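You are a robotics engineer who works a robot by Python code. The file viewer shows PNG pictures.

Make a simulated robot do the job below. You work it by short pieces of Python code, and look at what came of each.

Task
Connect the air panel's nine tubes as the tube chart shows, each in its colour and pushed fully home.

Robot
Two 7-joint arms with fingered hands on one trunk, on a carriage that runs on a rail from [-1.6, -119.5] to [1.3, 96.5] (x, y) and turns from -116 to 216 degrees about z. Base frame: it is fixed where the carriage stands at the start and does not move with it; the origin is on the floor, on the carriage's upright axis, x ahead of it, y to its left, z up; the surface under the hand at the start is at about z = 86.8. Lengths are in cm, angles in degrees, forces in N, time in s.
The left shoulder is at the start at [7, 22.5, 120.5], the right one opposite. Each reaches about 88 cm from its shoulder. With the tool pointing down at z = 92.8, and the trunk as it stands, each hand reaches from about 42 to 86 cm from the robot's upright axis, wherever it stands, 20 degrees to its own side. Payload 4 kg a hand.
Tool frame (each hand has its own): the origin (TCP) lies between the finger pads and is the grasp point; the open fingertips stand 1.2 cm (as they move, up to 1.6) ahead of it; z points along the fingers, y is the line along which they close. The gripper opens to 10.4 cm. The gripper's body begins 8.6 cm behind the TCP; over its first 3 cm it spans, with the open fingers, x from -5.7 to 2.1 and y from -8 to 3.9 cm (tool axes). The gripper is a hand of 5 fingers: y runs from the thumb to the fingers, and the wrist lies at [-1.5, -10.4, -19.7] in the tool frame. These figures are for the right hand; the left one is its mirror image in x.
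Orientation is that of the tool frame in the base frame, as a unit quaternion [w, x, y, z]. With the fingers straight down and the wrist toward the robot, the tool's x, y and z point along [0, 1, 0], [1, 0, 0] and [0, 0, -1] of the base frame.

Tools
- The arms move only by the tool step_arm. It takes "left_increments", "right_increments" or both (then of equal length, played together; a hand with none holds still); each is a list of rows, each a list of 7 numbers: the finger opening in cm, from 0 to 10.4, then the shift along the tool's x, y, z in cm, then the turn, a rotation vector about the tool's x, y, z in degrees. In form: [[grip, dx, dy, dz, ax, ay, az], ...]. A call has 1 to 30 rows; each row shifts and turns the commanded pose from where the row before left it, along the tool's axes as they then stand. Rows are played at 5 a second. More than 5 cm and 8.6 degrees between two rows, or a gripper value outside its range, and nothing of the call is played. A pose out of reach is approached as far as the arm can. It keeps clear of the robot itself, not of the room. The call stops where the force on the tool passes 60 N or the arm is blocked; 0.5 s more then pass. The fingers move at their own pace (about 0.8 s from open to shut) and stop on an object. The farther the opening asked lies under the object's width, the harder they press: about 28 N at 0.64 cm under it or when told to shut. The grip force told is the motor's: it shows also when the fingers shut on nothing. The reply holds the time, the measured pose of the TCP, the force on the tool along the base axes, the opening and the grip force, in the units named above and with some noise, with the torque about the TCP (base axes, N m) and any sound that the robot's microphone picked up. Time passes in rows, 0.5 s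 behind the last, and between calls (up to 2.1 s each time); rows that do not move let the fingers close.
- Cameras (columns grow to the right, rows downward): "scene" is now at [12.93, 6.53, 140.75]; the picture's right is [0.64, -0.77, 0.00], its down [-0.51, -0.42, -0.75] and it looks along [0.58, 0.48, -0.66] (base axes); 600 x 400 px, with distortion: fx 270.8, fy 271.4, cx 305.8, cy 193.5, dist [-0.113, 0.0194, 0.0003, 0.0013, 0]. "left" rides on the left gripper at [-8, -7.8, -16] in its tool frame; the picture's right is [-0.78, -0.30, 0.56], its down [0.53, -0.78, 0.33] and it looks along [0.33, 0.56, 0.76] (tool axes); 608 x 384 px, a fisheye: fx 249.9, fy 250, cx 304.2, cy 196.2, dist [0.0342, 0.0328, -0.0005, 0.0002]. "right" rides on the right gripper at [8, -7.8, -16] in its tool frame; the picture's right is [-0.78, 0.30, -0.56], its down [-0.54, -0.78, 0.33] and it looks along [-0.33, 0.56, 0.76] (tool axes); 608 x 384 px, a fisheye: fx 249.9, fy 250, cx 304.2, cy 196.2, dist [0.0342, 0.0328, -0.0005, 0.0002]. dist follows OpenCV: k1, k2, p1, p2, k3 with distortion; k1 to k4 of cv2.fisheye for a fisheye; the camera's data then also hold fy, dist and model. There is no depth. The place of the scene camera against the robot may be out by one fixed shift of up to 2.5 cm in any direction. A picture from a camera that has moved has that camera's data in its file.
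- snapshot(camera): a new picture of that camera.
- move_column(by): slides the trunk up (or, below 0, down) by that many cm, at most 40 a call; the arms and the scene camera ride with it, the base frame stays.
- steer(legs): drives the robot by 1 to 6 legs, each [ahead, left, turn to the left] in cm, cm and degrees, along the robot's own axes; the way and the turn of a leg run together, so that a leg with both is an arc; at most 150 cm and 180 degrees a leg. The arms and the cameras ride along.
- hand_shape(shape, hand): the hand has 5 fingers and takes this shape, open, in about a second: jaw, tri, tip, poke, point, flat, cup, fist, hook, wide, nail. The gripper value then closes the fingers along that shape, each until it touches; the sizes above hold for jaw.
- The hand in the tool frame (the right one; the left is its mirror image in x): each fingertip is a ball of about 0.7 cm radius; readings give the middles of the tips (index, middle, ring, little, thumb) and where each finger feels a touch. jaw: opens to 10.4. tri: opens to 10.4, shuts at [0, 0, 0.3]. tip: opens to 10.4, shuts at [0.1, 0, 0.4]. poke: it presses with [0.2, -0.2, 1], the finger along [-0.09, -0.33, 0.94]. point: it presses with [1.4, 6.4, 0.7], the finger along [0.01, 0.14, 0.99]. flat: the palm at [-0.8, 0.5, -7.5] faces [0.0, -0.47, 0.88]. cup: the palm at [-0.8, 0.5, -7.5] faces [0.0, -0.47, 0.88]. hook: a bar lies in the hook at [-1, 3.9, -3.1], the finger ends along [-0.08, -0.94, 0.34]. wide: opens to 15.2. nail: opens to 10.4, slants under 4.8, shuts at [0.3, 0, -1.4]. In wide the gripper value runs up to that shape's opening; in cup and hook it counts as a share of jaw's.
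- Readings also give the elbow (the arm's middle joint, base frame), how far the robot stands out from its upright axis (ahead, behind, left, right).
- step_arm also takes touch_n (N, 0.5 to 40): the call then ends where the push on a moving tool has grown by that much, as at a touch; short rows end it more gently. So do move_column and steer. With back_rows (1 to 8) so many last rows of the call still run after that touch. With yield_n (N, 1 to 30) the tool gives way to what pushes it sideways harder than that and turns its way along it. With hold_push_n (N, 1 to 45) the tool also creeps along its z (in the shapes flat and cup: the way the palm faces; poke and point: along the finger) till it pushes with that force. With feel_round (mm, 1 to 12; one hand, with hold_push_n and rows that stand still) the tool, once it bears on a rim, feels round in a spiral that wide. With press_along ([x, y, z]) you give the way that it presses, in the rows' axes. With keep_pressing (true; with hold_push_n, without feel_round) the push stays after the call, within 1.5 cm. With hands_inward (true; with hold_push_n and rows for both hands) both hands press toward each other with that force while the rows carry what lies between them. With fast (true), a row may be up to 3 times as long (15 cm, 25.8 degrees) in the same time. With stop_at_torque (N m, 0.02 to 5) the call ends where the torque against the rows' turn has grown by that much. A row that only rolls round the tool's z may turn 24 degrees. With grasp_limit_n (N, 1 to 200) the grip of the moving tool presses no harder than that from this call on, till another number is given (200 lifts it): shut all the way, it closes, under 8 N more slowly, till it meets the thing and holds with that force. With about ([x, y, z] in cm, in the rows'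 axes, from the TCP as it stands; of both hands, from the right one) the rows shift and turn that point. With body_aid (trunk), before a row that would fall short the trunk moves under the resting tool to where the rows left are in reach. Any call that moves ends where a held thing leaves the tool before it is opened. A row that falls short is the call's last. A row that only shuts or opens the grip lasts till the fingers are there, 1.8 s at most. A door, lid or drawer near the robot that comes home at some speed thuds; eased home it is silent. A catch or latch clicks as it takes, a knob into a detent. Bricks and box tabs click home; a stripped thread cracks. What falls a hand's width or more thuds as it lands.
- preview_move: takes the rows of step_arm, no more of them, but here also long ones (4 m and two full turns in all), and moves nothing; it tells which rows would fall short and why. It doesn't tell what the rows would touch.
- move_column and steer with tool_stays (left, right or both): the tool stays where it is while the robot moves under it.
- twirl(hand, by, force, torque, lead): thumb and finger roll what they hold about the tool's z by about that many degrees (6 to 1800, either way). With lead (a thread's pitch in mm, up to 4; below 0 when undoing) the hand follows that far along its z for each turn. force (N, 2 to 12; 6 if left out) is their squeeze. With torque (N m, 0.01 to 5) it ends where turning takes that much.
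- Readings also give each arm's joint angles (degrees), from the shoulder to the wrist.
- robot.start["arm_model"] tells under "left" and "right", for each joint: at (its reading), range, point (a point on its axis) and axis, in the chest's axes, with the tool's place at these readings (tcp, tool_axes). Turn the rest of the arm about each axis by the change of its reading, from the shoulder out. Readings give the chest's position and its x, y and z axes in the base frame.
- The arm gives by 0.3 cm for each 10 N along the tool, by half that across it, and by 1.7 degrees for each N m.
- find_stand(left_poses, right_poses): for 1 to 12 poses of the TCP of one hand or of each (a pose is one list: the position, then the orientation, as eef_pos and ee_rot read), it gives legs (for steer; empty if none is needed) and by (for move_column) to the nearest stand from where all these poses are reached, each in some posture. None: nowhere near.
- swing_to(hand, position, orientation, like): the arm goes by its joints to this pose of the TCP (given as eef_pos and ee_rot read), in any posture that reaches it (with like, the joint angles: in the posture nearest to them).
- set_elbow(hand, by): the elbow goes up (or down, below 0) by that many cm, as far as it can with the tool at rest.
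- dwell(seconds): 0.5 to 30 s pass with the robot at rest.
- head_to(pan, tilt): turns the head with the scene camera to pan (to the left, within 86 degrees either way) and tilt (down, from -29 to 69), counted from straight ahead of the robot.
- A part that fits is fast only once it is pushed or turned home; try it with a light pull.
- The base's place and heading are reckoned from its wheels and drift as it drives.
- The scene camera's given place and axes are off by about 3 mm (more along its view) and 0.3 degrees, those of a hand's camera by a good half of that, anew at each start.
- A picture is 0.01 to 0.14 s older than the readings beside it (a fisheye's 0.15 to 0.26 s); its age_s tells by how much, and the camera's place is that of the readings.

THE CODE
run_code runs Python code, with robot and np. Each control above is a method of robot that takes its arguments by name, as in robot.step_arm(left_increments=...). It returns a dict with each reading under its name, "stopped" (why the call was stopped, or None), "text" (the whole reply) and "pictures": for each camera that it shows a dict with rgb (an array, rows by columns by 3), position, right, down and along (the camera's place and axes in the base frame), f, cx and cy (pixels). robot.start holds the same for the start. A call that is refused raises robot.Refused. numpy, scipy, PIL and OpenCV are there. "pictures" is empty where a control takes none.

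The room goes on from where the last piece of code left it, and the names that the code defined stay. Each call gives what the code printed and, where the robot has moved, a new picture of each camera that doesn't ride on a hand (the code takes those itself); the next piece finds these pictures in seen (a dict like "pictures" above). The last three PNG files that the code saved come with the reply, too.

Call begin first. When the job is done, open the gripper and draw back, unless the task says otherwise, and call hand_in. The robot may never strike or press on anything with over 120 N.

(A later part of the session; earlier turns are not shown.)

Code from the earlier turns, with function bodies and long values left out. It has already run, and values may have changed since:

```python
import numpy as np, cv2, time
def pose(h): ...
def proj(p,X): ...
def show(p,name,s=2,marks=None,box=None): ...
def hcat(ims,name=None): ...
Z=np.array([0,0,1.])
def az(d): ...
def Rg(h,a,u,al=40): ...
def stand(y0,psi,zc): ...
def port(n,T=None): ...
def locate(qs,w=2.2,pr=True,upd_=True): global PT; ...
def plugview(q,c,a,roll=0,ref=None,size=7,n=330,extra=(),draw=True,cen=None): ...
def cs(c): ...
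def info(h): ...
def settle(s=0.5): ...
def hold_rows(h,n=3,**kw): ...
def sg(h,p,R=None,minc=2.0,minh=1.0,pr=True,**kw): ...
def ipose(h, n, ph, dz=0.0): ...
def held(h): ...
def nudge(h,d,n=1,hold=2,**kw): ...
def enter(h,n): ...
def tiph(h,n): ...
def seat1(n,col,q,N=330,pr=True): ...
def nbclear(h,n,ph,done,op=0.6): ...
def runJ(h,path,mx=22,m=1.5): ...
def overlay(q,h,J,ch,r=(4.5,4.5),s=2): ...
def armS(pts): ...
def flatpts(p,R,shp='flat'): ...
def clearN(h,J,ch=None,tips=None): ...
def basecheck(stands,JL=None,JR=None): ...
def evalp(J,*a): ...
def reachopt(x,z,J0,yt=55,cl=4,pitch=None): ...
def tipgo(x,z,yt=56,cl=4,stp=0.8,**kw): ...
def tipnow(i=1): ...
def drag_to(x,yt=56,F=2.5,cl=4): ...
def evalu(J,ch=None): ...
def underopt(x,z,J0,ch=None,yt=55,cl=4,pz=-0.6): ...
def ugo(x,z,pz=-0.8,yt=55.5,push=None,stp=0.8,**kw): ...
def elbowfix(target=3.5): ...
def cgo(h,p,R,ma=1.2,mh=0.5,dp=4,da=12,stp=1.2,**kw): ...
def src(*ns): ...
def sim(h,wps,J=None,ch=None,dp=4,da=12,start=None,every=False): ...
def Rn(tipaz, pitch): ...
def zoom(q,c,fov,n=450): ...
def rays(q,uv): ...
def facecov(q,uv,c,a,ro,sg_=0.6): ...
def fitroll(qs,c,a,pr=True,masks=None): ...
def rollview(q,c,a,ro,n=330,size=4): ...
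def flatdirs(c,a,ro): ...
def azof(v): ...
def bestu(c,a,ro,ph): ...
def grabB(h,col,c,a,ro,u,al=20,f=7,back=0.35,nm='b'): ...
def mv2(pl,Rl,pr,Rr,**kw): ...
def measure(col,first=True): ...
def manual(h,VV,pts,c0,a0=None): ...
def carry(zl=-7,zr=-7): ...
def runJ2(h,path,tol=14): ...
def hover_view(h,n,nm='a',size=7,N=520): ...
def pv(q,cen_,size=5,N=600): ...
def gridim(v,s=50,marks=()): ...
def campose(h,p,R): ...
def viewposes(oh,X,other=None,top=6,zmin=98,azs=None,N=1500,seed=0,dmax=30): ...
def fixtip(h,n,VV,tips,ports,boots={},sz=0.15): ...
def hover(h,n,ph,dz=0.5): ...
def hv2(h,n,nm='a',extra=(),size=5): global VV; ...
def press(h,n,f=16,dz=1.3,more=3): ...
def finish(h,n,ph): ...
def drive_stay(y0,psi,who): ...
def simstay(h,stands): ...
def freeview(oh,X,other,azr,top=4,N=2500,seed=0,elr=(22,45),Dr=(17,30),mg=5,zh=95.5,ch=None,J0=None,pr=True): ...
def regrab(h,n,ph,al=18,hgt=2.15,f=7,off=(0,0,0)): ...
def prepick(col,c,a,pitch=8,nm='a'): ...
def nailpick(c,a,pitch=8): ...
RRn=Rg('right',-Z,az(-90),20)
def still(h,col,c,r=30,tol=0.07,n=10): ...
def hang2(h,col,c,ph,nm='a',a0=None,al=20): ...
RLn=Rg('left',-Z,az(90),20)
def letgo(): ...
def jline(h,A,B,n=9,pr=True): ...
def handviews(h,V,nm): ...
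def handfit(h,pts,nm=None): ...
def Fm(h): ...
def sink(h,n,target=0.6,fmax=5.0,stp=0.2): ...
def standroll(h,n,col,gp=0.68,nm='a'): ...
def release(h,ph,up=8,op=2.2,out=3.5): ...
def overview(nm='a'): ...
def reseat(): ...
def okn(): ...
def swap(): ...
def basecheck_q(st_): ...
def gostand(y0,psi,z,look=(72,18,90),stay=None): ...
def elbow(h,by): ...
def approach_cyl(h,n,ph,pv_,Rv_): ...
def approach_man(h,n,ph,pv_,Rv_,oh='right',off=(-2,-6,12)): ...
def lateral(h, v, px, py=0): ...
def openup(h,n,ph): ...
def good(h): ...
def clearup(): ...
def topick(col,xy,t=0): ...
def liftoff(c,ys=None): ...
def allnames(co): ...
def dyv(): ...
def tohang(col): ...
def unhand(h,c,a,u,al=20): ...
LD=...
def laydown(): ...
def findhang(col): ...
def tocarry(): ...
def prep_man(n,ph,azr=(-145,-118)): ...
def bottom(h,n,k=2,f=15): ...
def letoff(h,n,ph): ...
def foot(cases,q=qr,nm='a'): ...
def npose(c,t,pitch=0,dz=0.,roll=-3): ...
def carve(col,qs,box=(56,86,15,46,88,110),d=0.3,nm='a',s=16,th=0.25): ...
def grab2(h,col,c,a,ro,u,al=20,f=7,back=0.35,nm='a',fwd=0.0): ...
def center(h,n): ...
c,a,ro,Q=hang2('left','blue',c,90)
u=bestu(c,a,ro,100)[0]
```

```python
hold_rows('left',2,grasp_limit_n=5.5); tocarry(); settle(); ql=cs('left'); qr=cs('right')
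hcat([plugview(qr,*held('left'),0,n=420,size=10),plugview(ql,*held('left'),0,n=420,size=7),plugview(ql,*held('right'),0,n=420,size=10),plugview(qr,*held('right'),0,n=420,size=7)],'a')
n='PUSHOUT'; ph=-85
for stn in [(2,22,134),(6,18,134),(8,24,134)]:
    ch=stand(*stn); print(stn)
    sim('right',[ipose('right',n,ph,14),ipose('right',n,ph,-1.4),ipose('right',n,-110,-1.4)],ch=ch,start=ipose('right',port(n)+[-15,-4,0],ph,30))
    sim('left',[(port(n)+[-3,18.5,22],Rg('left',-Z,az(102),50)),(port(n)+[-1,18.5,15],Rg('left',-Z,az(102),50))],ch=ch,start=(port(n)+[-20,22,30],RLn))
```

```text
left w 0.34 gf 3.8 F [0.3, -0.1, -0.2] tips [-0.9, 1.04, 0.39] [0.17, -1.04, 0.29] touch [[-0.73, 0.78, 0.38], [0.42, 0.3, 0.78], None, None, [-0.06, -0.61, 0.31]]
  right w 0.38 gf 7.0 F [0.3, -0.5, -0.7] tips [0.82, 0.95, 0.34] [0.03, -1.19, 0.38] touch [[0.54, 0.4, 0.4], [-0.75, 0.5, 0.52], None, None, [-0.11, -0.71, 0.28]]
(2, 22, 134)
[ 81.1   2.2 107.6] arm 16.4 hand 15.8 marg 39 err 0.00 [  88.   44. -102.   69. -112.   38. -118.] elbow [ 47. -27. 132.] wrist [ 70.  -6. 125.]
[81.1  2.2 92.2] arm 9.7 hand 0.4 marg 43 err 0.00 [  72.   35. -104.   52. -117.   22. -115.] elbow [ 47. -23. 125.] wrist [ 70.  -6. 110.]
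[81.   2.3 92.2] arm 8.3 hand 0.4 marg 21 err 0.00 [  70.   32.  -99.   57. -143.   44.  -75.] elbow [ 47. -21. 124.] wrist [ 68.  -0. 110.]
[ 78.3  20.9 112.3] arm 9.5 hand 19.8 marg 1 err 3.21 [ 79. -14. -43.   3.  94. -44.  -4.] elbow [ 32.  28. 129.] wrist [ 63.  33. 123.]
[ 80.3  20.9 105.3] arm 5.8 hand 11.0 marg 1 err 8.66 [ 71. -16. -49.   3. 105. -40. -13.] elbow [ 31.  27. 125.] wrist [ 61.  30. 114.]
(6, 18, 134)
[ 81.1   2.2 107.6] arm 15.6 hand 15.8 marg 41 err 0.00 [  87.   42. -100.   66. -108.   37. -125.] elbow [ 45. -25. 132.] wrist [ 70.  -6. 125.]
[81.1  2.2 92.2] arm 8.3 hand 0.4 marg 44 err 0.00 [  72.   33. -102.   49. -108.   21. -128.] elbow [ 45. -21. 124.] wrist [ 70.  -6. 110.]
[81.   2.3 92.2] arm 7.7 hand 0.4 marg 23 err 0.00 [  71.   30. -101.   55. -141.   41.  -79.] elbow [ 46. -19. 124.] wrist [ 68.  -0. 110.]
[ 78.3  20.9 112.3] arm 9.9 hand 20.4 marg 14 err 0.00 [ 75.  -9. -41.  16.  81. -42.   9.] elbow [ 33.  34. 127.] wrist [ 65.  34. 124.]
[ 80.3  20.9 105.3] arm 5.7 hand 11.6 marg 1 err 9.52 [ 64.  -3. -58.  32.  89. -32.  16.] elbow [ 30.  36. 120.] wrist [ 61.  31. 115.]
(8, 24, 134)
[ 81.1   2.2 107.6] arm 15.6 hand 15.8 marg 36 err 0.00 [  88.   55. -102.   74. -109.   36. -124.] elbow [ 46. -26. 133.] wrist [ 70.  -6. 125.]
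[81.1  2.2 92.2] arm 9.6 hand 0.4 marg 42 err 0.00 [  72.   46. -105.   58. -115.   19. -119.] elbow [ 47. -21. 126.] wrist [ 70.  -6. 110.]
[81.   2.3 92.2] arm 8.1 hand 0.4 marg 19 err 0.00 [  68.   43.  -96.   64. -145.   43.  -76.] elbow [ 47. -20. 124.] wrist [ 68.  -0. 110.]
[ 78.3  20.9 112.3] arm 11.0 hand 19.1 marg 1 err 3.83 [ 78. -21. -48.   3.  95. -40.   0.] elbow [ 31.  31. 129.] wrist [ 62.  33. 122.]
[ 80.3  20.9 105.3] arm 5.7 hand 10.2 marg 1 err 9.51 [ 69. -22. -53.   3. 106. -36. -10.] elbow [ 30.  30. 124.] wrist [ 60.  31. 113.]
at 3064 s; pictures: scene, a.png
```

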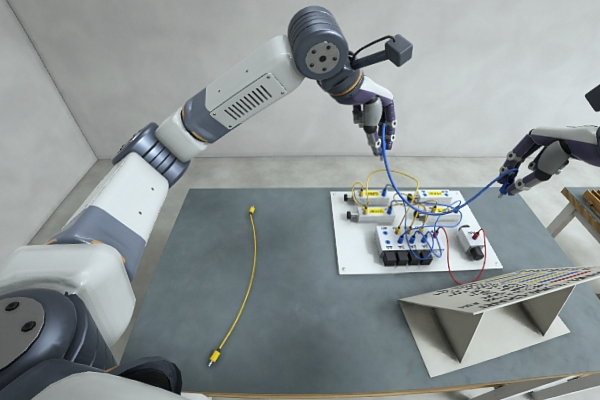

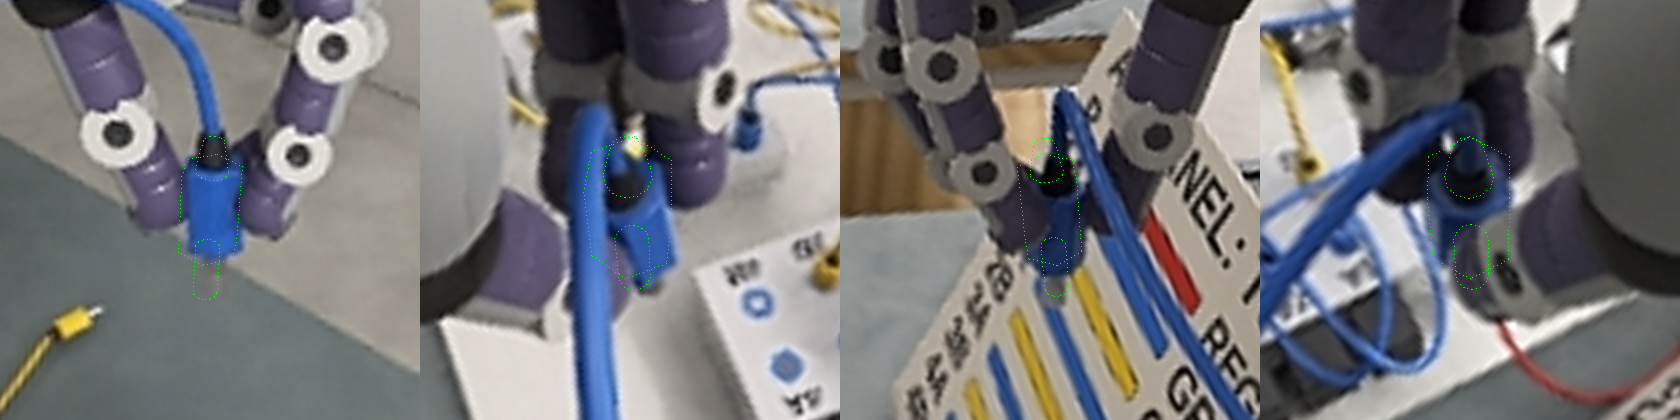

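```python
for stn in [(4,14,134),(0,14,134),(6,10,134)]:
    ch=stand(*stn); print(stn)
    sim('right',[ipose('right',n,ph,14),ipose('right',n,ph,-1.4),ipose('right',n,-110,-1.4)],ch=ch,start=ipose('right',port(n)+[-15,-4,0],ph,30))
    for Rv in (Rg('left',-Z,az(102),50),Rg('left',-Z,az(90),50)):
        sim('left',[([70,30,118],Rv),([75,28,109],Rv)],ch=ch,start=(port(n)+[-20,22,30],RLn))
        cp_,ri,dn,alg=campose('left',np.array([75,28,109.]),Rv); v=port(n)-cp_; D=np.linalg.norm(v); v=v/D; th=np.arccos(v@alg); e=np.array([v@ri,v@dn]); print('   cam',np.round(cp_),'D',round(D),'uv',np.round(np.array([304,196])+250*th*e/np.linalg.norm(e)))
```

```text
(4, 14, 134)
[ 81.1   2.2 107.6] arm 15.4 hand 15.8 marg 45 err 0.00 [  86.   32.  -99.   60. -107.   37. -127.] elbow [ 45. -25. 132.] wrist [ 70.  -6. 125.]
[81.1  2.2 92.2] arm 7.1 hand 0.4 marg 36 err 0.00 [  71.   23.  -99.   40. -103.   22. -136.] elbow [ 44. -20. 123.] wrist [ 70.  -6. 110.]
[81.   2.3 92.2] arm 7.4 hand 0.4 marg 28 err 0.00 [  73.   20. -105.   46. -136.   39.  -81.] elbow [ 45. -18. 124.] wrist [ 68.  -0. 110.]
[ 70  30 118] arm 16.5 hand 25.8 marg 48 err 0.00 [ 63.  25. -43.  66.  77. -54.  35.] elbow [ 26.  47. 121.] wrist [ 56.  44. 130.]
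[ 75  28 109] arm 10.2 hand 16.9 marg 36 err 0.00 [ 63.  13. -42.  42.  81. -46.  16.] elbow [ 29.  41. 120.] wrist [ 61.  42. 121.]
   cam [ 66.  33. 125.] D 49 uv [411. 260.]
[ 70  30 118] arm 15.3 hand 25.8 marg 44 err 0.00 [ 67.  21. -41.  51.  90. -62.  14.] elbow [ 28.  45. 123.] wrist [ 60.  46. 130.]
[ 75  28 109] arm 10.9 hand 17.0 marg 9 err 0.44 [ 74.   4. -37.  11.  95. -57. -15.] elbow [ 33.  37. 126.] wrist [ 64.  44. 121.]
   cam [ 67.  35. 125.] D 50 uv [396. 236.]
(0, 14, 134)
[ 81.1   2.2 107.6] arm 15.9 hand 15.8 marg 47 err 0.00 [  86.   27. -100.   56. -108.   38. -125.] elbow [ 46. -26. 131.] wrist [ 70.  -6. 125.]
[81.1  2.2 92.2] arm 7.0 hand 0.4 marg 33 err 0.00 [  71.   17.  -99.   35. -104.   23. -135.] elbow [ 44. -20. 123.] wrist [ 70.  -6. 110.]
[81.   2.3 92.2] arm 7.2 hand 0.4 marg 32 err 0.00 [  73.   13. -107.   39. -132.   39.  -81.] elbow [ 45. -18. 124.] wrist [ 68.  -0. 110.]
[ 70  30 118] arm 14.5 hand 25.8 marg 49 err 0.00 [ 64.  27. -41.  61.  81. -55.  28.] elbow [ 25.  44. 122.] wrist [ 56.  44. 130.]
[ 75  28 109] arm 8.0 hand 16.9 marg 33 err 0.00 [ 65.  14. -40.  35.  86. -49.   8.] elbow [ 30.  38. 121.] wrist [ 61.  42. 121.]
   cam [ 66.  33. 125.] D 49 uv [411. 260.]
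[ 70  30 118] arm 13.4 hand 25.8 marg 43 err 0.00 [ 69.  22. -40.  45.  93. -65.   7.] elbow [ 28.  42. 124.] wrist [ 60.  46. 130.]
[ 75  28 109] arm 10.9 hand 19.9 marg 1 err 4.58 [ 79.   3. -36.   3.  98. -59. -25.] elbow [ 34.  32. 129.] wrist [ 64.  41. 123.]
   cam [ 67.  35. 125.] D 50 uv [396. 236.]
(6, 10, 134)
[ 81.1   2.2 107.6] arm 14.4 hand 15.8 marg 38 err 0.00 [  85.   28.  -97.   55. -103.   37. -134.] elbow [ 44. -23. 131.] wrist [ 70.  -6. 125.]
[81.1  2.2 92.2] arm 4.9 hand 0.4 marg 22 err 0.00 [  69.   17.  -95.   32.  -96.   24. -150.] elbow [ 43. -17. 122.] wrist [ 70.  -6. 110.]
[81.   2.3 92.2] arm 6.3 hand 0.4 marg 34 err 0.00 [  74.   15. -108.   40. -130.   35.  -85.] elbow [ 43. -16. 124.] wrist [ 68.  -0. 110.]
[ 70  30 118] arm 17.9 hand 25.8 marg 48 err 0.00 [ 60.  31. -42.  73.  74. -53.  41.] elbow [ 26.  50. 120.] wrist [ 56.  44. 130.]
[ 75  28 109] arm 12.4 hand 16.9 marg 42 err 0.00 [ 59.  19. -43.  52.  78. -44.  25.] elbow [ 30.  44. 119.] wrist [ 61.  42. 121.]
   cam [ 66.  33. 125.] D 49 uv [411. 260.]
[ 70  30 118] arm 16.7 hand 25.8 marg 47 err 0.00 [ 64.  27. -41.  60.  88. -60.  20.] elbow [ 29.  48. 122.] wrist [ 60.  46. 130.]
[ 75  28 109] arm 11.2 hand 16.9 marg 29 err 0.00 [ 66.  13. -39.  31.  92. -55.  -2.] elbow [ 33.  41. 122.] wrist [ 65.  44. 121.]
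   cam [ 67.  35. 125.] D 50 uv [396. 236.]
at 3064 s; pictures: none, as the robot has not moved
```

```python
gostand(4,15,134,look=(76,8,90)); h='right'
Rv=Rg('left',-Z,az(102),50); pH,RH=ipose(h,port(n)+[-8,0,0],ph,26)
mv2([66,20,124],Rv,pH,RH,stp=2.0); settle(); qs=[cs('left'),cs('right')]
c,a=held(h); VV=[pv(q,c,6,560) for q in qs]
hcat([gridim(v,marks=[(c+2.5*a,(0,255,0)),(c-1.1*a,(0,255,0))]) for v in VV],'a'); print([np.round(c-v['position'],1) for v in VV]); hcat([show(q,None,1.2) for q in qs],'b')
```

```text
base clr 13.1
base [-0.31  3.92 14.2 ] chest [0.1, 3.85, 134.9]
[array([ 16.2, -22.7, -21.5]), array([  9.5,  -2.3, -18.2])]
at 3075 s; pictures: scene, a.png, b.png
```

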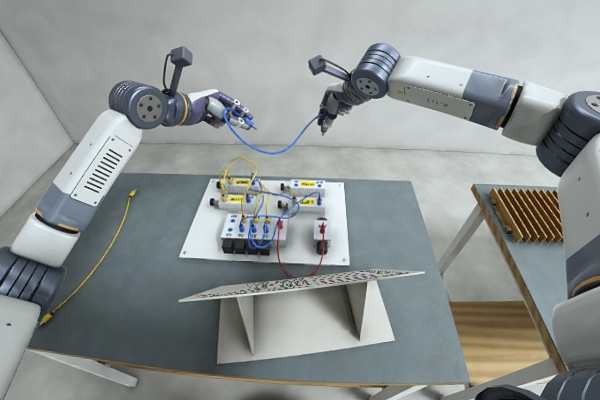

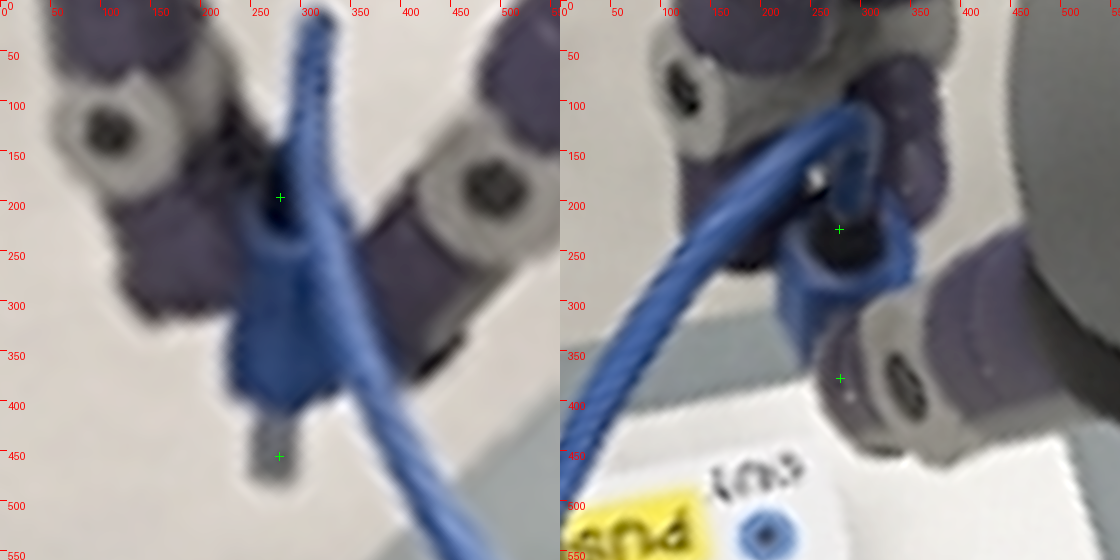

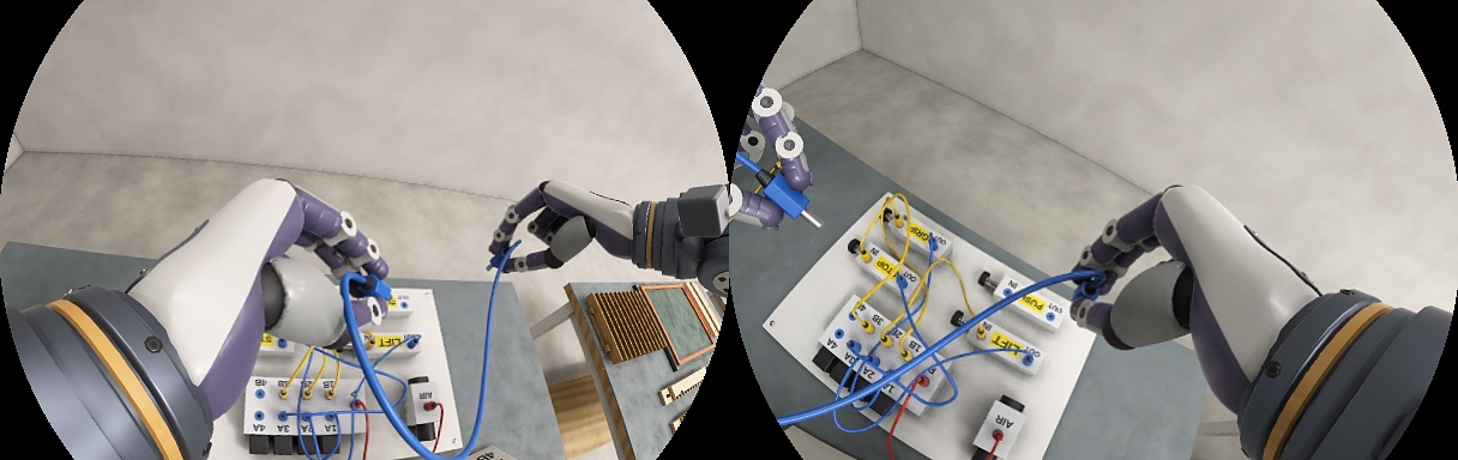

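```python
fixtip(h,n,VV,{0:(273,470)},{i:proj(VV[i],port(n)) for i in (0,1)},{0:(288,205),1:(287,238)},sz=0.3)
mv2([70,29,119],Rv,*ipose(h,n,ph,12),stp=1.8); settle(); qs+=[cs('left'),cs('right')]
mv2([73,28,112],Rv,*ipose(h,n,ph,4),stp=1.2); settle(); qs+=[cs('left'),cs('right')]; locate(qs)
hover(h,n,ph,0.8); hv2(h,n); hcat([show(cs('left'),None,1.2),show(cs('right'),None,1.2)],'b')
```

```text
tip moved [-0.03  0.16 -0.08] boot [-0.07 -0.05 -0.08] tip-port [-8.11  0.28 25.77] tilt [0.02 0.06] res [0.0, -0.0, 0.0, -0.2, -0.1, 0.0]
panel [-0.01  0.01  0.15] 10 rms 0.034
  right w 0.42 gf 4.8 F [0.9, -0.7, -0.4] tips [0.82, 0.77, 0.35] [0.01, -1.31, 0.22] touch [[0.58, 0.42, 0.4], [-0.59, 0.49, 0.56], None, None, [-0.01, -0.78, 0.34]]
at 3086 s; pictures: scene, a.png, b.png
```

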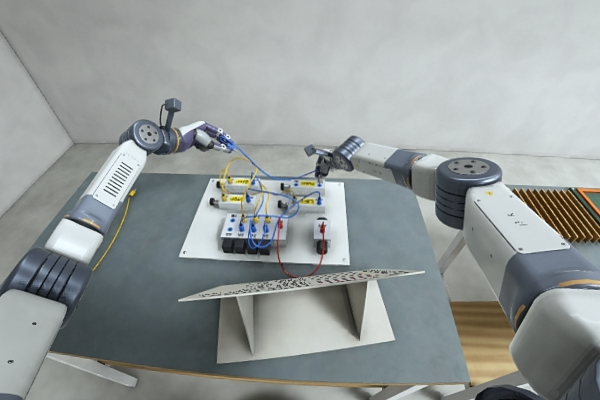

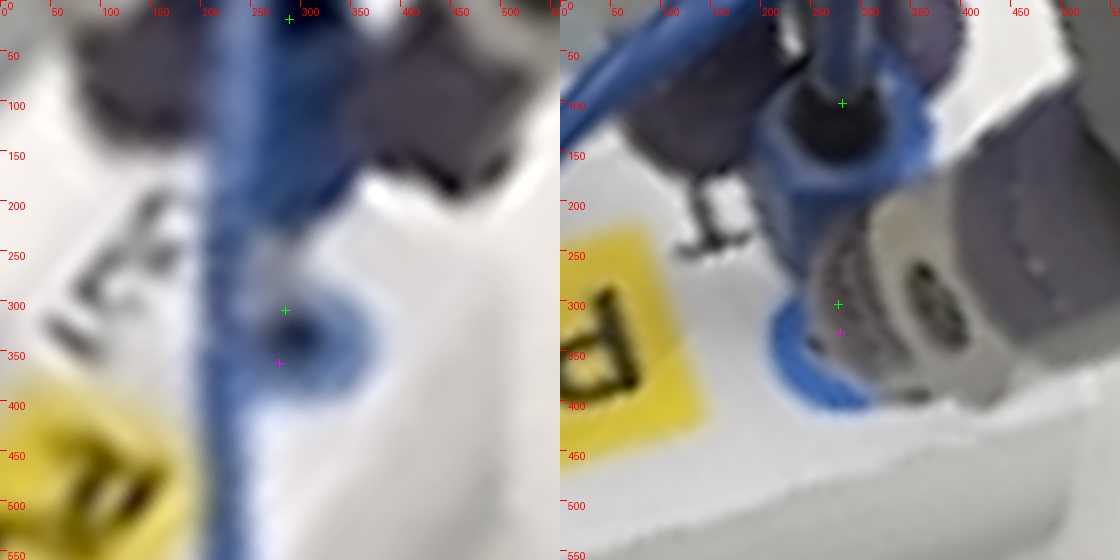

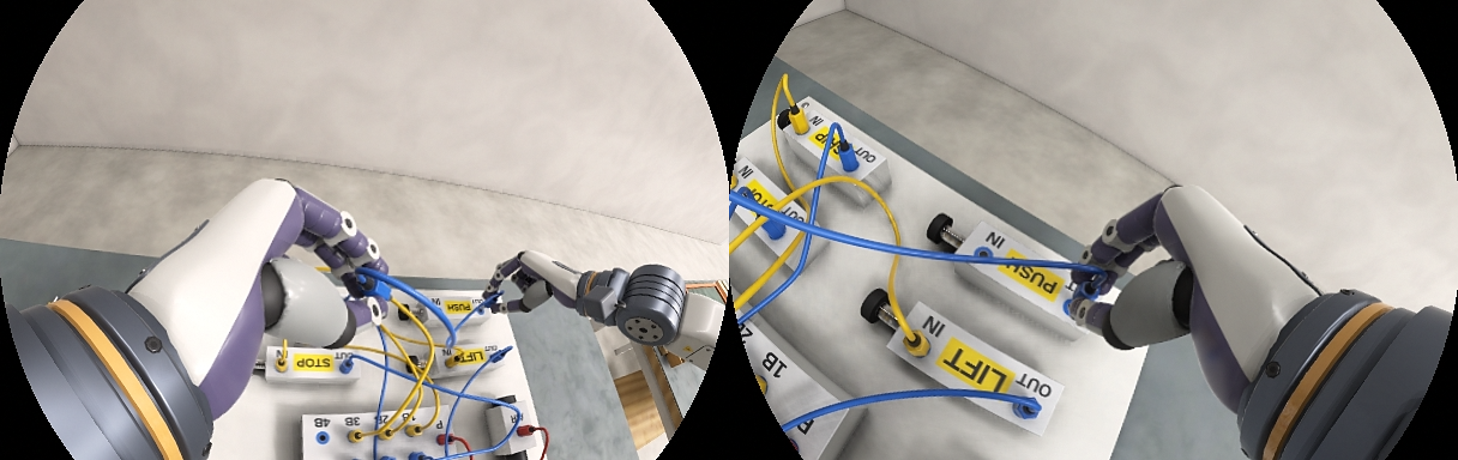

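```python
fixtip(h,n,VV,{0:(283,280)},{0:(293,338),1:(290,345)},{0:(292,-5),1:(278,118)},sz=0.2)
hover(h,n,ph,0.3); center(h,n); hv2(h,n)
```

```text
tip moved [0.13 0.04 0.04] boot [0.03 0.11 0.03] tip-port [0.05 0.09 0.82] tilt [ 0.04 -0.01] res [0.0, 0.0, 0.2, 0.4, 0.1, -0.4]
  right w 0.42 gf 4.9 F [0.3, 0.1, 0.0] tips [0.82, 0.77, 0.35] [0.01, -1.31, 0.22] touch [[0.63, 0.39, 0.4], [-0.55, 0.52, 0.51], None, None, [0.03, -0.76, 0.27]]
at 3090 s; pictures: scene, a.png
```

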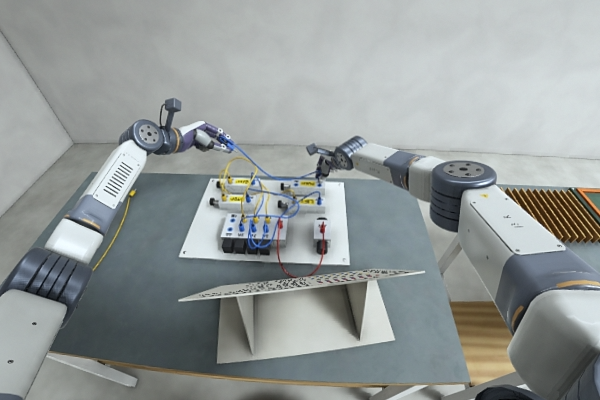

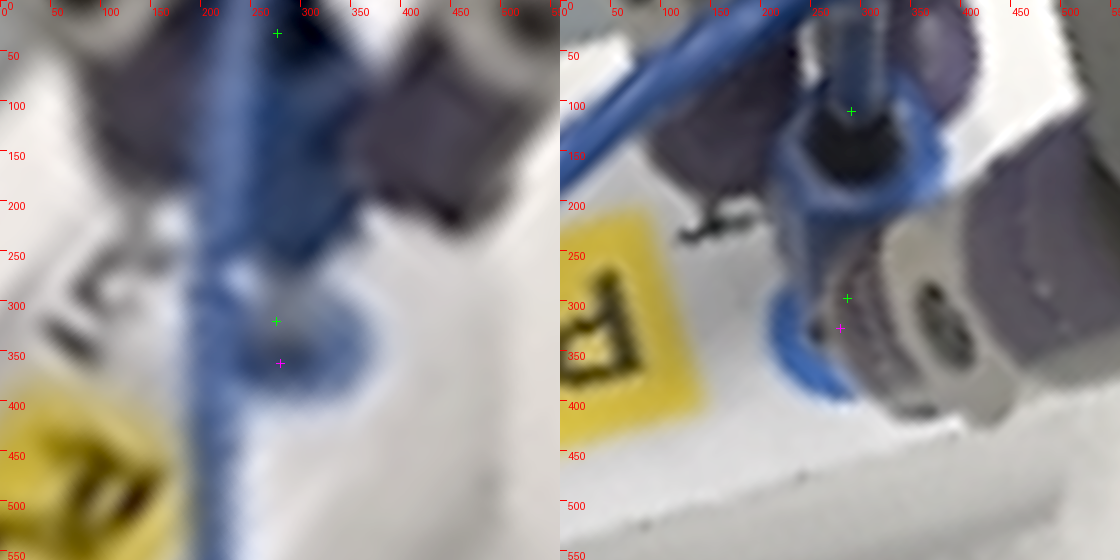

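```python
enter(h,n); print(sink(h,n,0.6)); hv2(h,n); print(tiph(h,n))
```

```text
STOP stopped in row 10 (right hand): the force on the tool changed by as much as was asked; the commanded pose now lies on the row's line, as far along as the tool got
  depth 0.30 F [0.4, -0.1, -0.6] w 0.57 gf 4.3
   sink 0.31 [ 0.  -0.1  1.5] 0.58
   sink 0.47 [-0.6 -0.3  3.1] 0.63
   sink 0.70 [-0.2  0.3  2.2] 0.57
True
  right w 0.57 gf 6.7 F [-0.2, 0.3, 2.2] tips [0.86, 0.85, 0.33] [0.09, -1.16, 0.3] touch [[0.56, 0.36, 0.32], [-0.74, 0.45, 0.4], None, None, [-0.1, -0.7, 0.3]]
2.295606460843885
at 3096 s; pictures: scene, a.png
```

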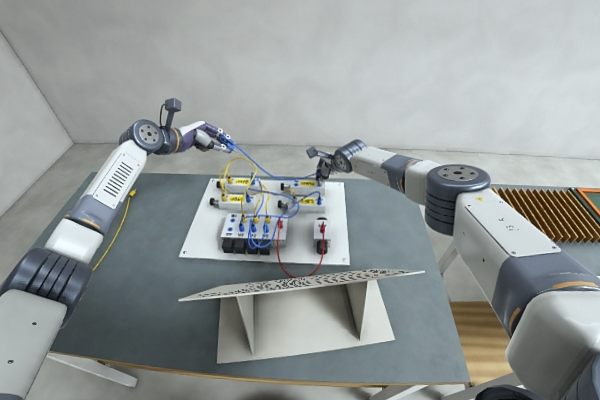

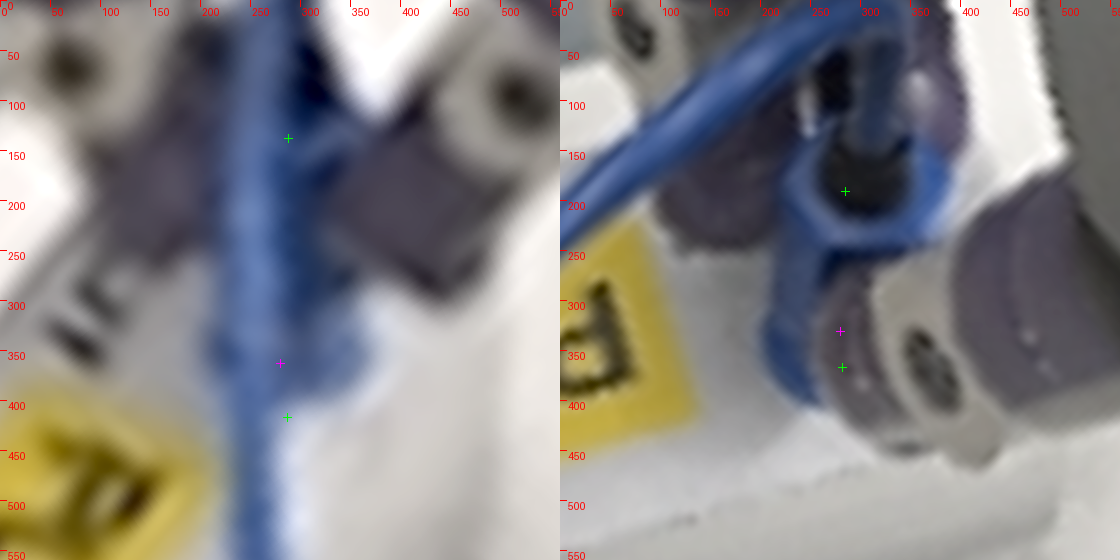

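```python
ok=press(h,n,f=18,dz=1.1); print(ok); hv2(h,n)
```

```text
shove: tips 2.30 -> 2.03 F [-0.2, 1.2, 12.2] w 0.53 gf 18.7
SOUND: heard: snap
  more: tips 1.61 F [-0.7, 1.3, 11.8] w 0.56
True
  right w 0.56 gf 17.8 F [-0.7, 1.3, 11.8] tips [0.79, 0.62, 0.37] [-0.12, -1.0, 0.18] touch [[0.41, 0.47, 0.29], [-0.63, 0.71, 0.53], None, None, [-0.18, -0.51, 0.22]]
at 3098 s; pictures: scene, a.png
```

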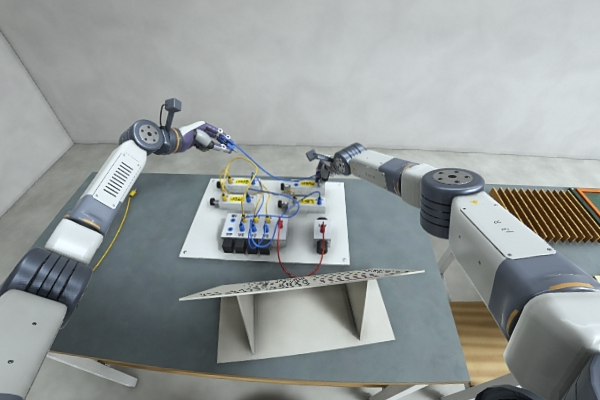

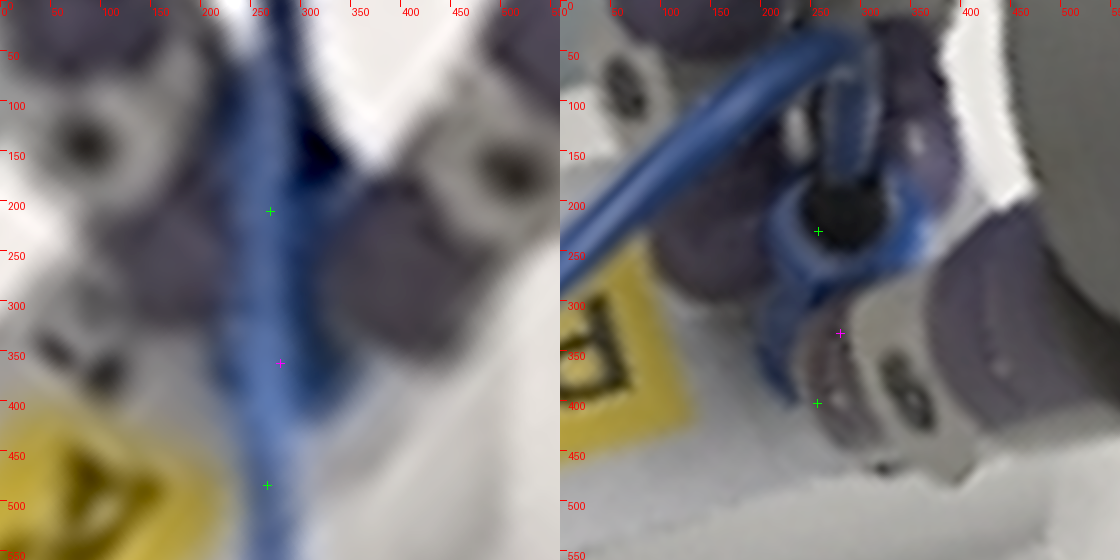

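```python
bottom(h,n,k=3); letoff(h,n,ph); settle(); ql=cs('left'); qr=cs('right'); info('left')
hcat([seat1(n,'blue',ql),seat1(n,'blue',qr)],'a'); hcat([show(ql,None,1.3),show(qr,None,1.3)],'b')
```

```text
bottom [-1.2, 1.9, 12.6] 1.55
  bottom [-0.8, 2.4, 14.3] 1.53
  bottom [-0.1, -0.8, 16.8] 1.49
  off by [-0.06 -0.26 -0.74] 0.6 [69.6, 21.3, -94.8, 36.5, -101.9, 27.2, -142.0]
  left w 0.36 gf 3.7 F [0.1, -0.2, -0.6] tips [-0.9, 1.04, 0.39] [0.17, -1.04, 0.29] touch [[-0.74, 0.54, 0.44], [0.38, 0.32, 0.72], None, None, [0.07, -0.48, 0.22]]
  seat PUSHOUT gap -0.06 err 0.167 elev 47
  seat PUSHOUT gap -0.06 err 0.168 elev 72
at 3111 s; pictures: scene, a.png, b.png
```

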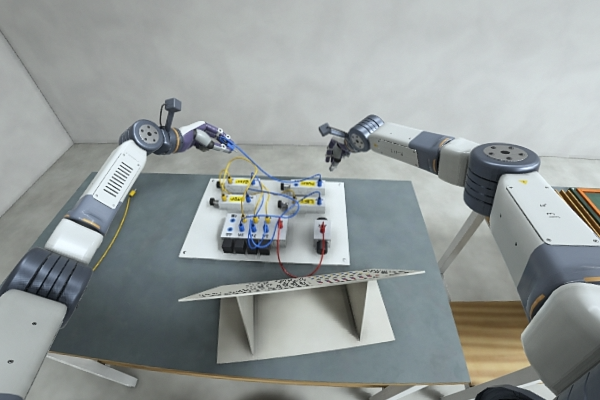

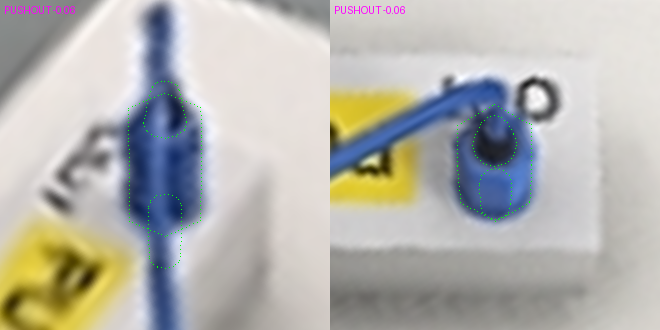

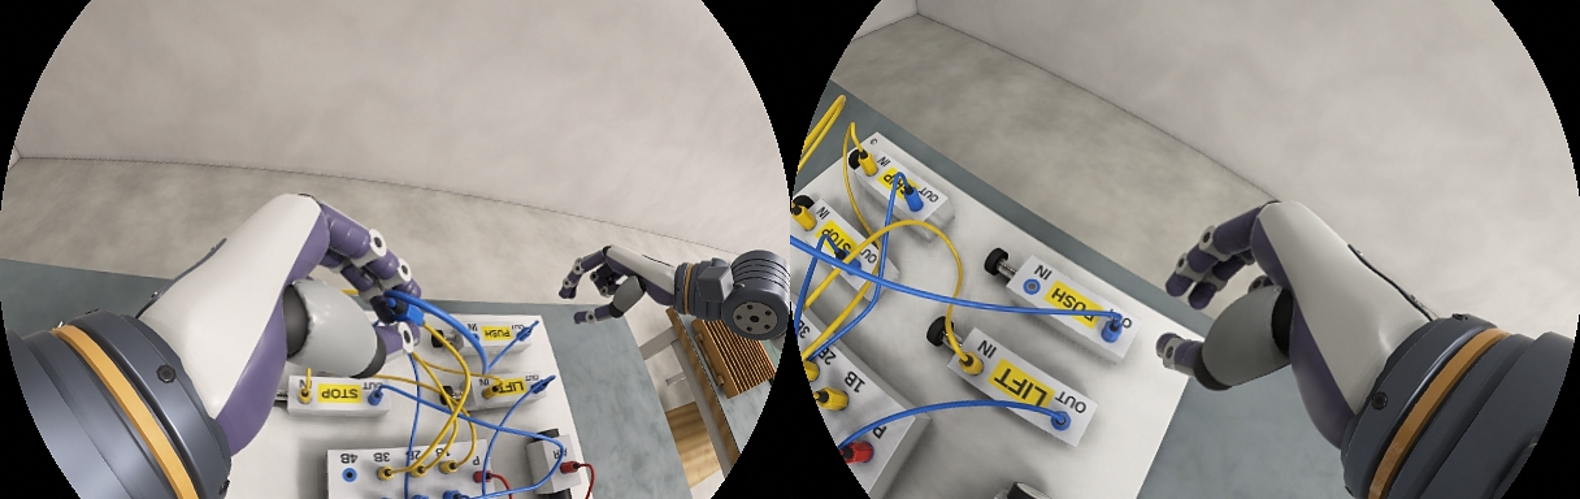

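```python
p,R=pose('right'); sg('right',p+[-3,-1,8],R,touch_n=5,pr=False); sg('right',[69,-3,118],RRn,pr=False)
sg('left',[66,27,112],Rg('left',-Z,az(85),28),stp=1.0,touch_n=4); info('left')
gostand(6,8,133,look=(66,22,90),stay='left'); h='left'; n='4A'; ph=80
print([ (f_,np.round(nbclear(h,n,f_,['2A','2B','3A','3B']),2).tolist()) for f_ in (50,60,70,80,90,100,110)])
sg('left',*ipose('left',n,ph,13),stp=1.0,touch_n=4); info('left')
VA=freeview('right',port(n)+Z,ipose('left',n,ph,0.5),(-160,-125),top=5,zh=103,elr=(30,52),N=6000)
hcat([show(cs(k),None,1.3) for k in ('left','right')],'a')
```

```text
left at [ 65.9  27.  112. ] arm clr 15.4 chart marg 47 [ 63.  24. -51.  69.  72. -62.  21.]
  left w 0.36 gf 3.7 F [0.2, -0.7, -0.5] tips [-0.9, 1.04, 0.39] [0.17, -1.04, 0.29] touch [[-0.77, 0.64, 0.4], [0.42, 0.37, 0.68], None, None, [0.03, -0.54, 0.27]]
  base clr 12.8
base [-0.12  3.81  7.6 ] chest [0.08, 3.9, 135.11]
base [0.16 6.05 7.6 ] chest [0.11, 6.08, 135.11]
[(50, [0.95, 1.13]), (60, [1.12, 1.45]), (70, [1.31, 1.87]), (80, [1.54, 2.31]), (90, [1.77, 2.54]), (100, [2.01, 2.76]), (110, [2.23, 2.98])]
  left at [ 61.   29.2 107. ] arm clr 16.1 chart marg 51 [ 54.  41. -52.  93.  60. -60.  28.]
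  left w 0.36 gf 3.7 F [-0.3, -0.3, -0.5] tips [-0.9, 1.04, 0.39] [0.17, -1.07, 0.36] touch [[-0.72, 0.57, 0.44], [0.54, 0.26, 0.68], None, None, [0.11, -0.48, 0.29]]
   [ 68.  18. 105.] z [ 0.6 -0.2 -0.8] az -130 el 52 D 27 arm 14.7 gap 6.8 [  91.   12. -113.   78. -138.   38. -156.]
   [ 65.  19. 106.] z [ 0.7 -0.1 -0.7] az -133 el 44 D 29 arm 13.5 gap 5.5 [  91.   18. -113.   91. -153.   38. -149.]
   [ 59.  15. 107.] z [ 0.5 -0.4 -0.8] az -159 el 45 D 29 arm 7.1 gap 5.1 [  91.   10. -113.  100. -154.   83. -112.]
at 3131 s; pictures: scene, a.png
```

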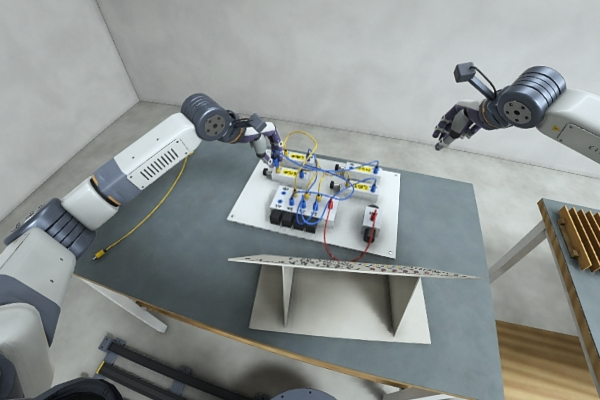

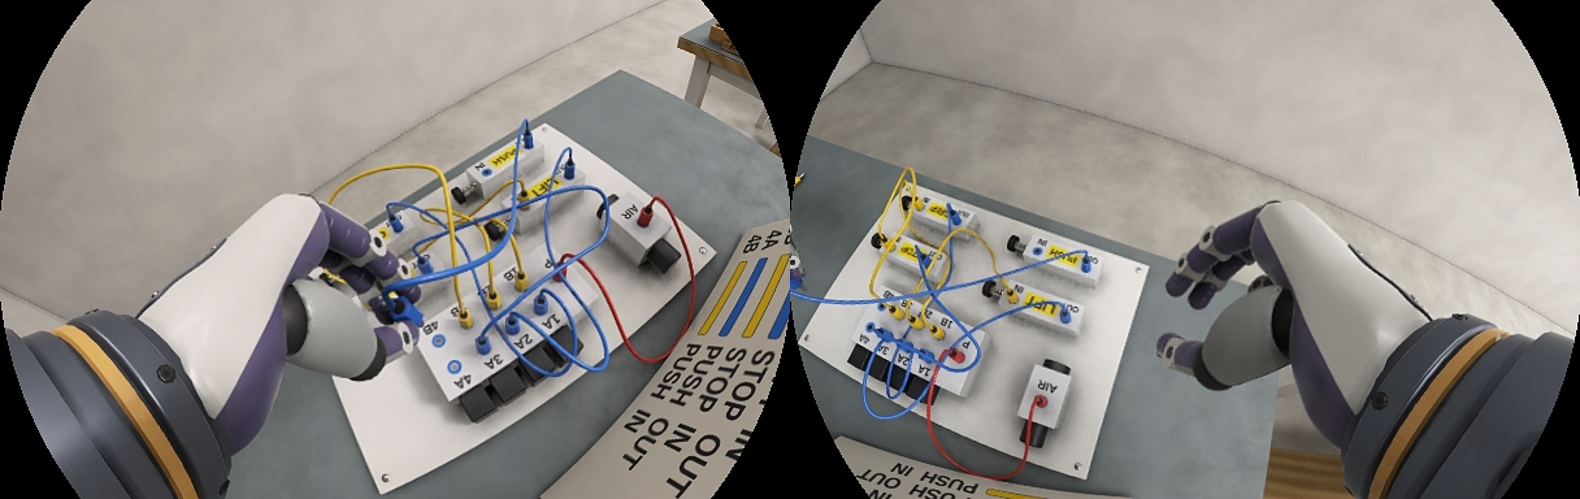

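```python
approach_man(h,n,ph,*VA[1])
```

```text
right at [ 64.5  18.4 106.2] arm clr 12.3 chart marg 12 [  90.   18. -111.   91. -152.   39. -152.]
panel [0.05 0.17 0.27] 6 rms 0.105
  left w 0.39 gf 3.4 F [1.0, 0.4, 0.8] tips [-0.92, 1.02, 0.49] [0.18, -1.08, 0.3] touch [[-0.69, 0.59, 0.4], [0.44, 0.2, 0.46], None, None, [0.13, -0.52, 0.26]]
at 3148 s; pictures: scene, a.png, b.png
```

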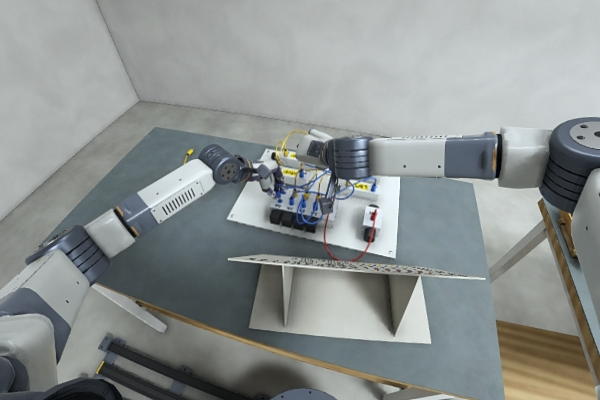

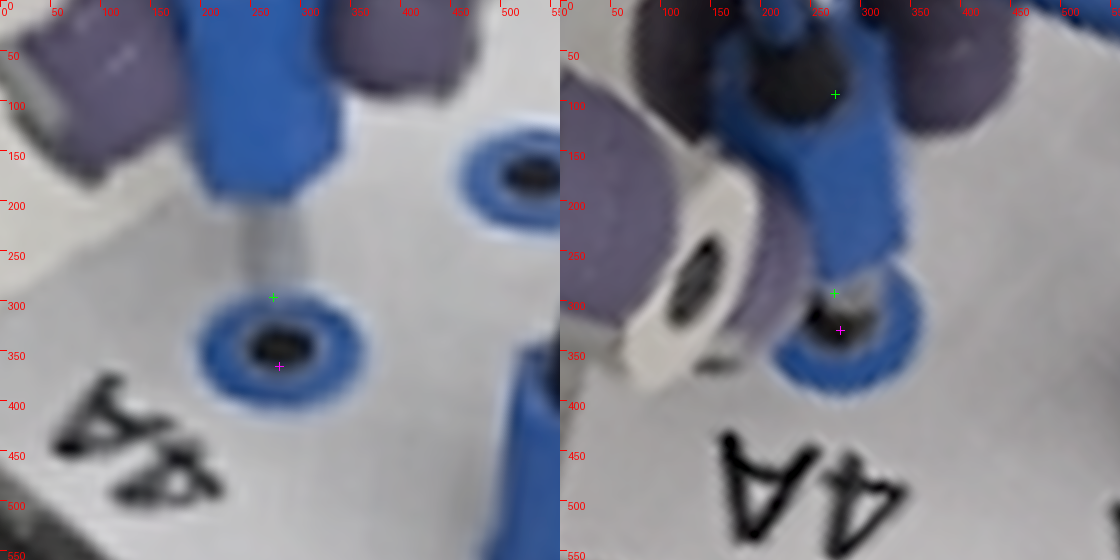

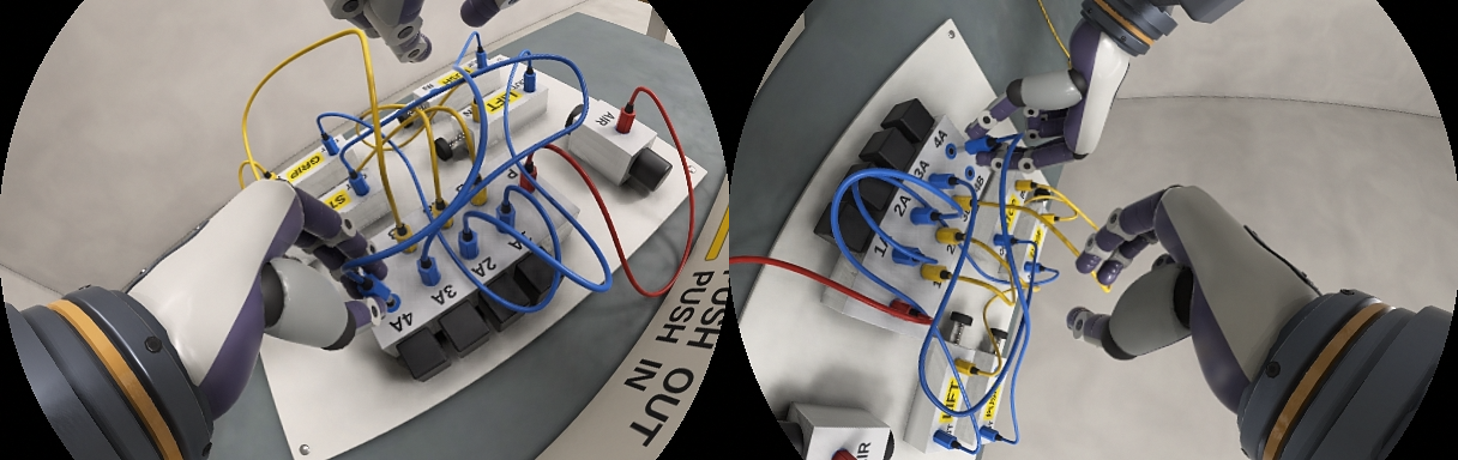

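```python
fixtip(h,n,VV,{0:(274,276),1:(297,290)},{0:(281,348),1:(281,320)},{0:(246,-50),1:(238,84)},sz=0.3)
hover(h,n,ph,0.35); center(h,n); hv2(h,n)
```

```text
tip moved [-0.13 -0.18  0.19] boot [-0.14  0.24  0.16] tip-port [-0.17 -0.13  1.07] tilt [ 0.   -0.11] res [0.8, 0.9, -0.9, -0.0, -0.4, -0.8, 0.7, 0.1]
  left w 0.39 gf 4.5 F [0.6, 0.3, -0.2] tips [-0.92, 1.02, 0.49] [0.18, -1.08, 0.3] touch [[-0.8, 0.57, 0.39], [0.51, 0.22, 0.44], None, None, [0.03, -0.52, 0.3]]
at 3150 s; pictures: scene, a.png
```

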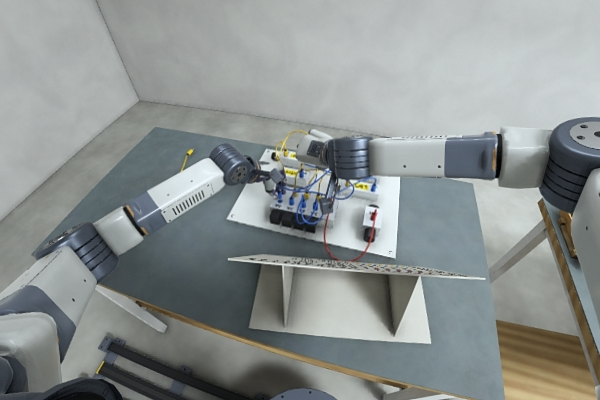

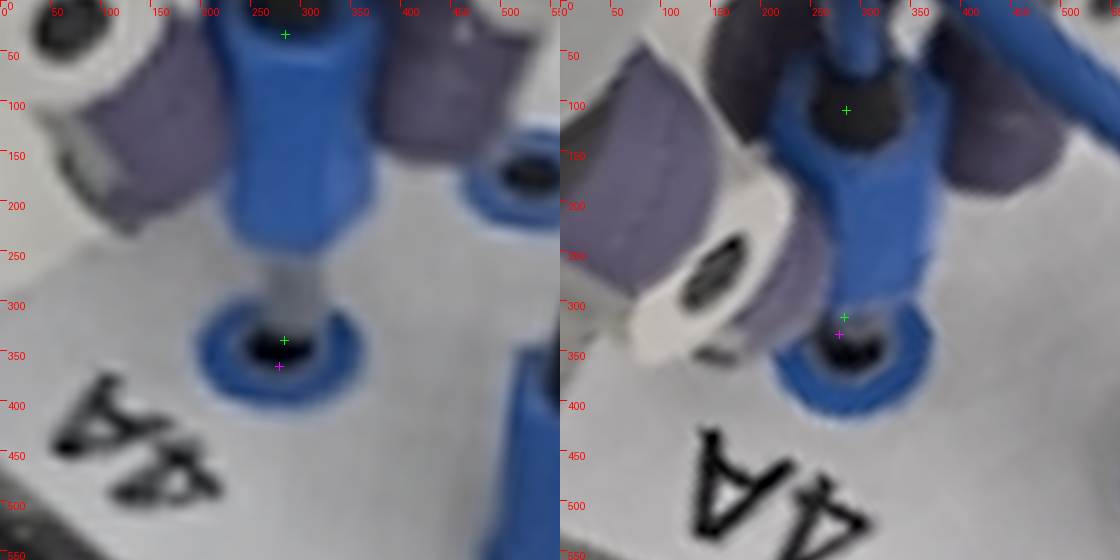

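```python
fixtip(h,n,VV,{0:(295,319),1:(299,320)},{0:(279,348),1:(291,344)},{0:(297,10),1:(298,110)},sz=0.3)
c,a=held(h); e=port(n)-(c+2.5*a); nudge(h,[0.75*e[0],0.75*e[1],0],hold=3)
enter(h,n); print(sink(h,n,0.7)); hv2(h,n); print(tiph(h,n))
```

```text
tip moved [ 0.11 -0.01 -0.04] boot [ 0.13  0.03 -0.04] tip-port [ 0.14 -0.04  0.3 ] tilt [-0.01 -0.01] res [-0.4, 0.1, 0.4, -0.2, -0.5, 0.2, 0.4, -0.2]
  depth 0.51 F [0.7, 0.8, 2.6] w 0.29 gf 6.0
   sink 0.58 [0.  1.3 4.7] 0.33
   sink 0.63 [-0.4  1.1  5.9] 0.33
True
  left w 0.33 gf 5.6 F [-0.4, 1.1, 5.9] tips [-0.81, 0.8, 0.33] [0.07, -0.95, 0.33] touch [[-0.77, 0.71, 0.38], [0.53, 0.29, 0.46], None, None, [0.11, -0.42, 0.42]]
2.188150444697385
at 3156 s; pictures: scene, a.png
```

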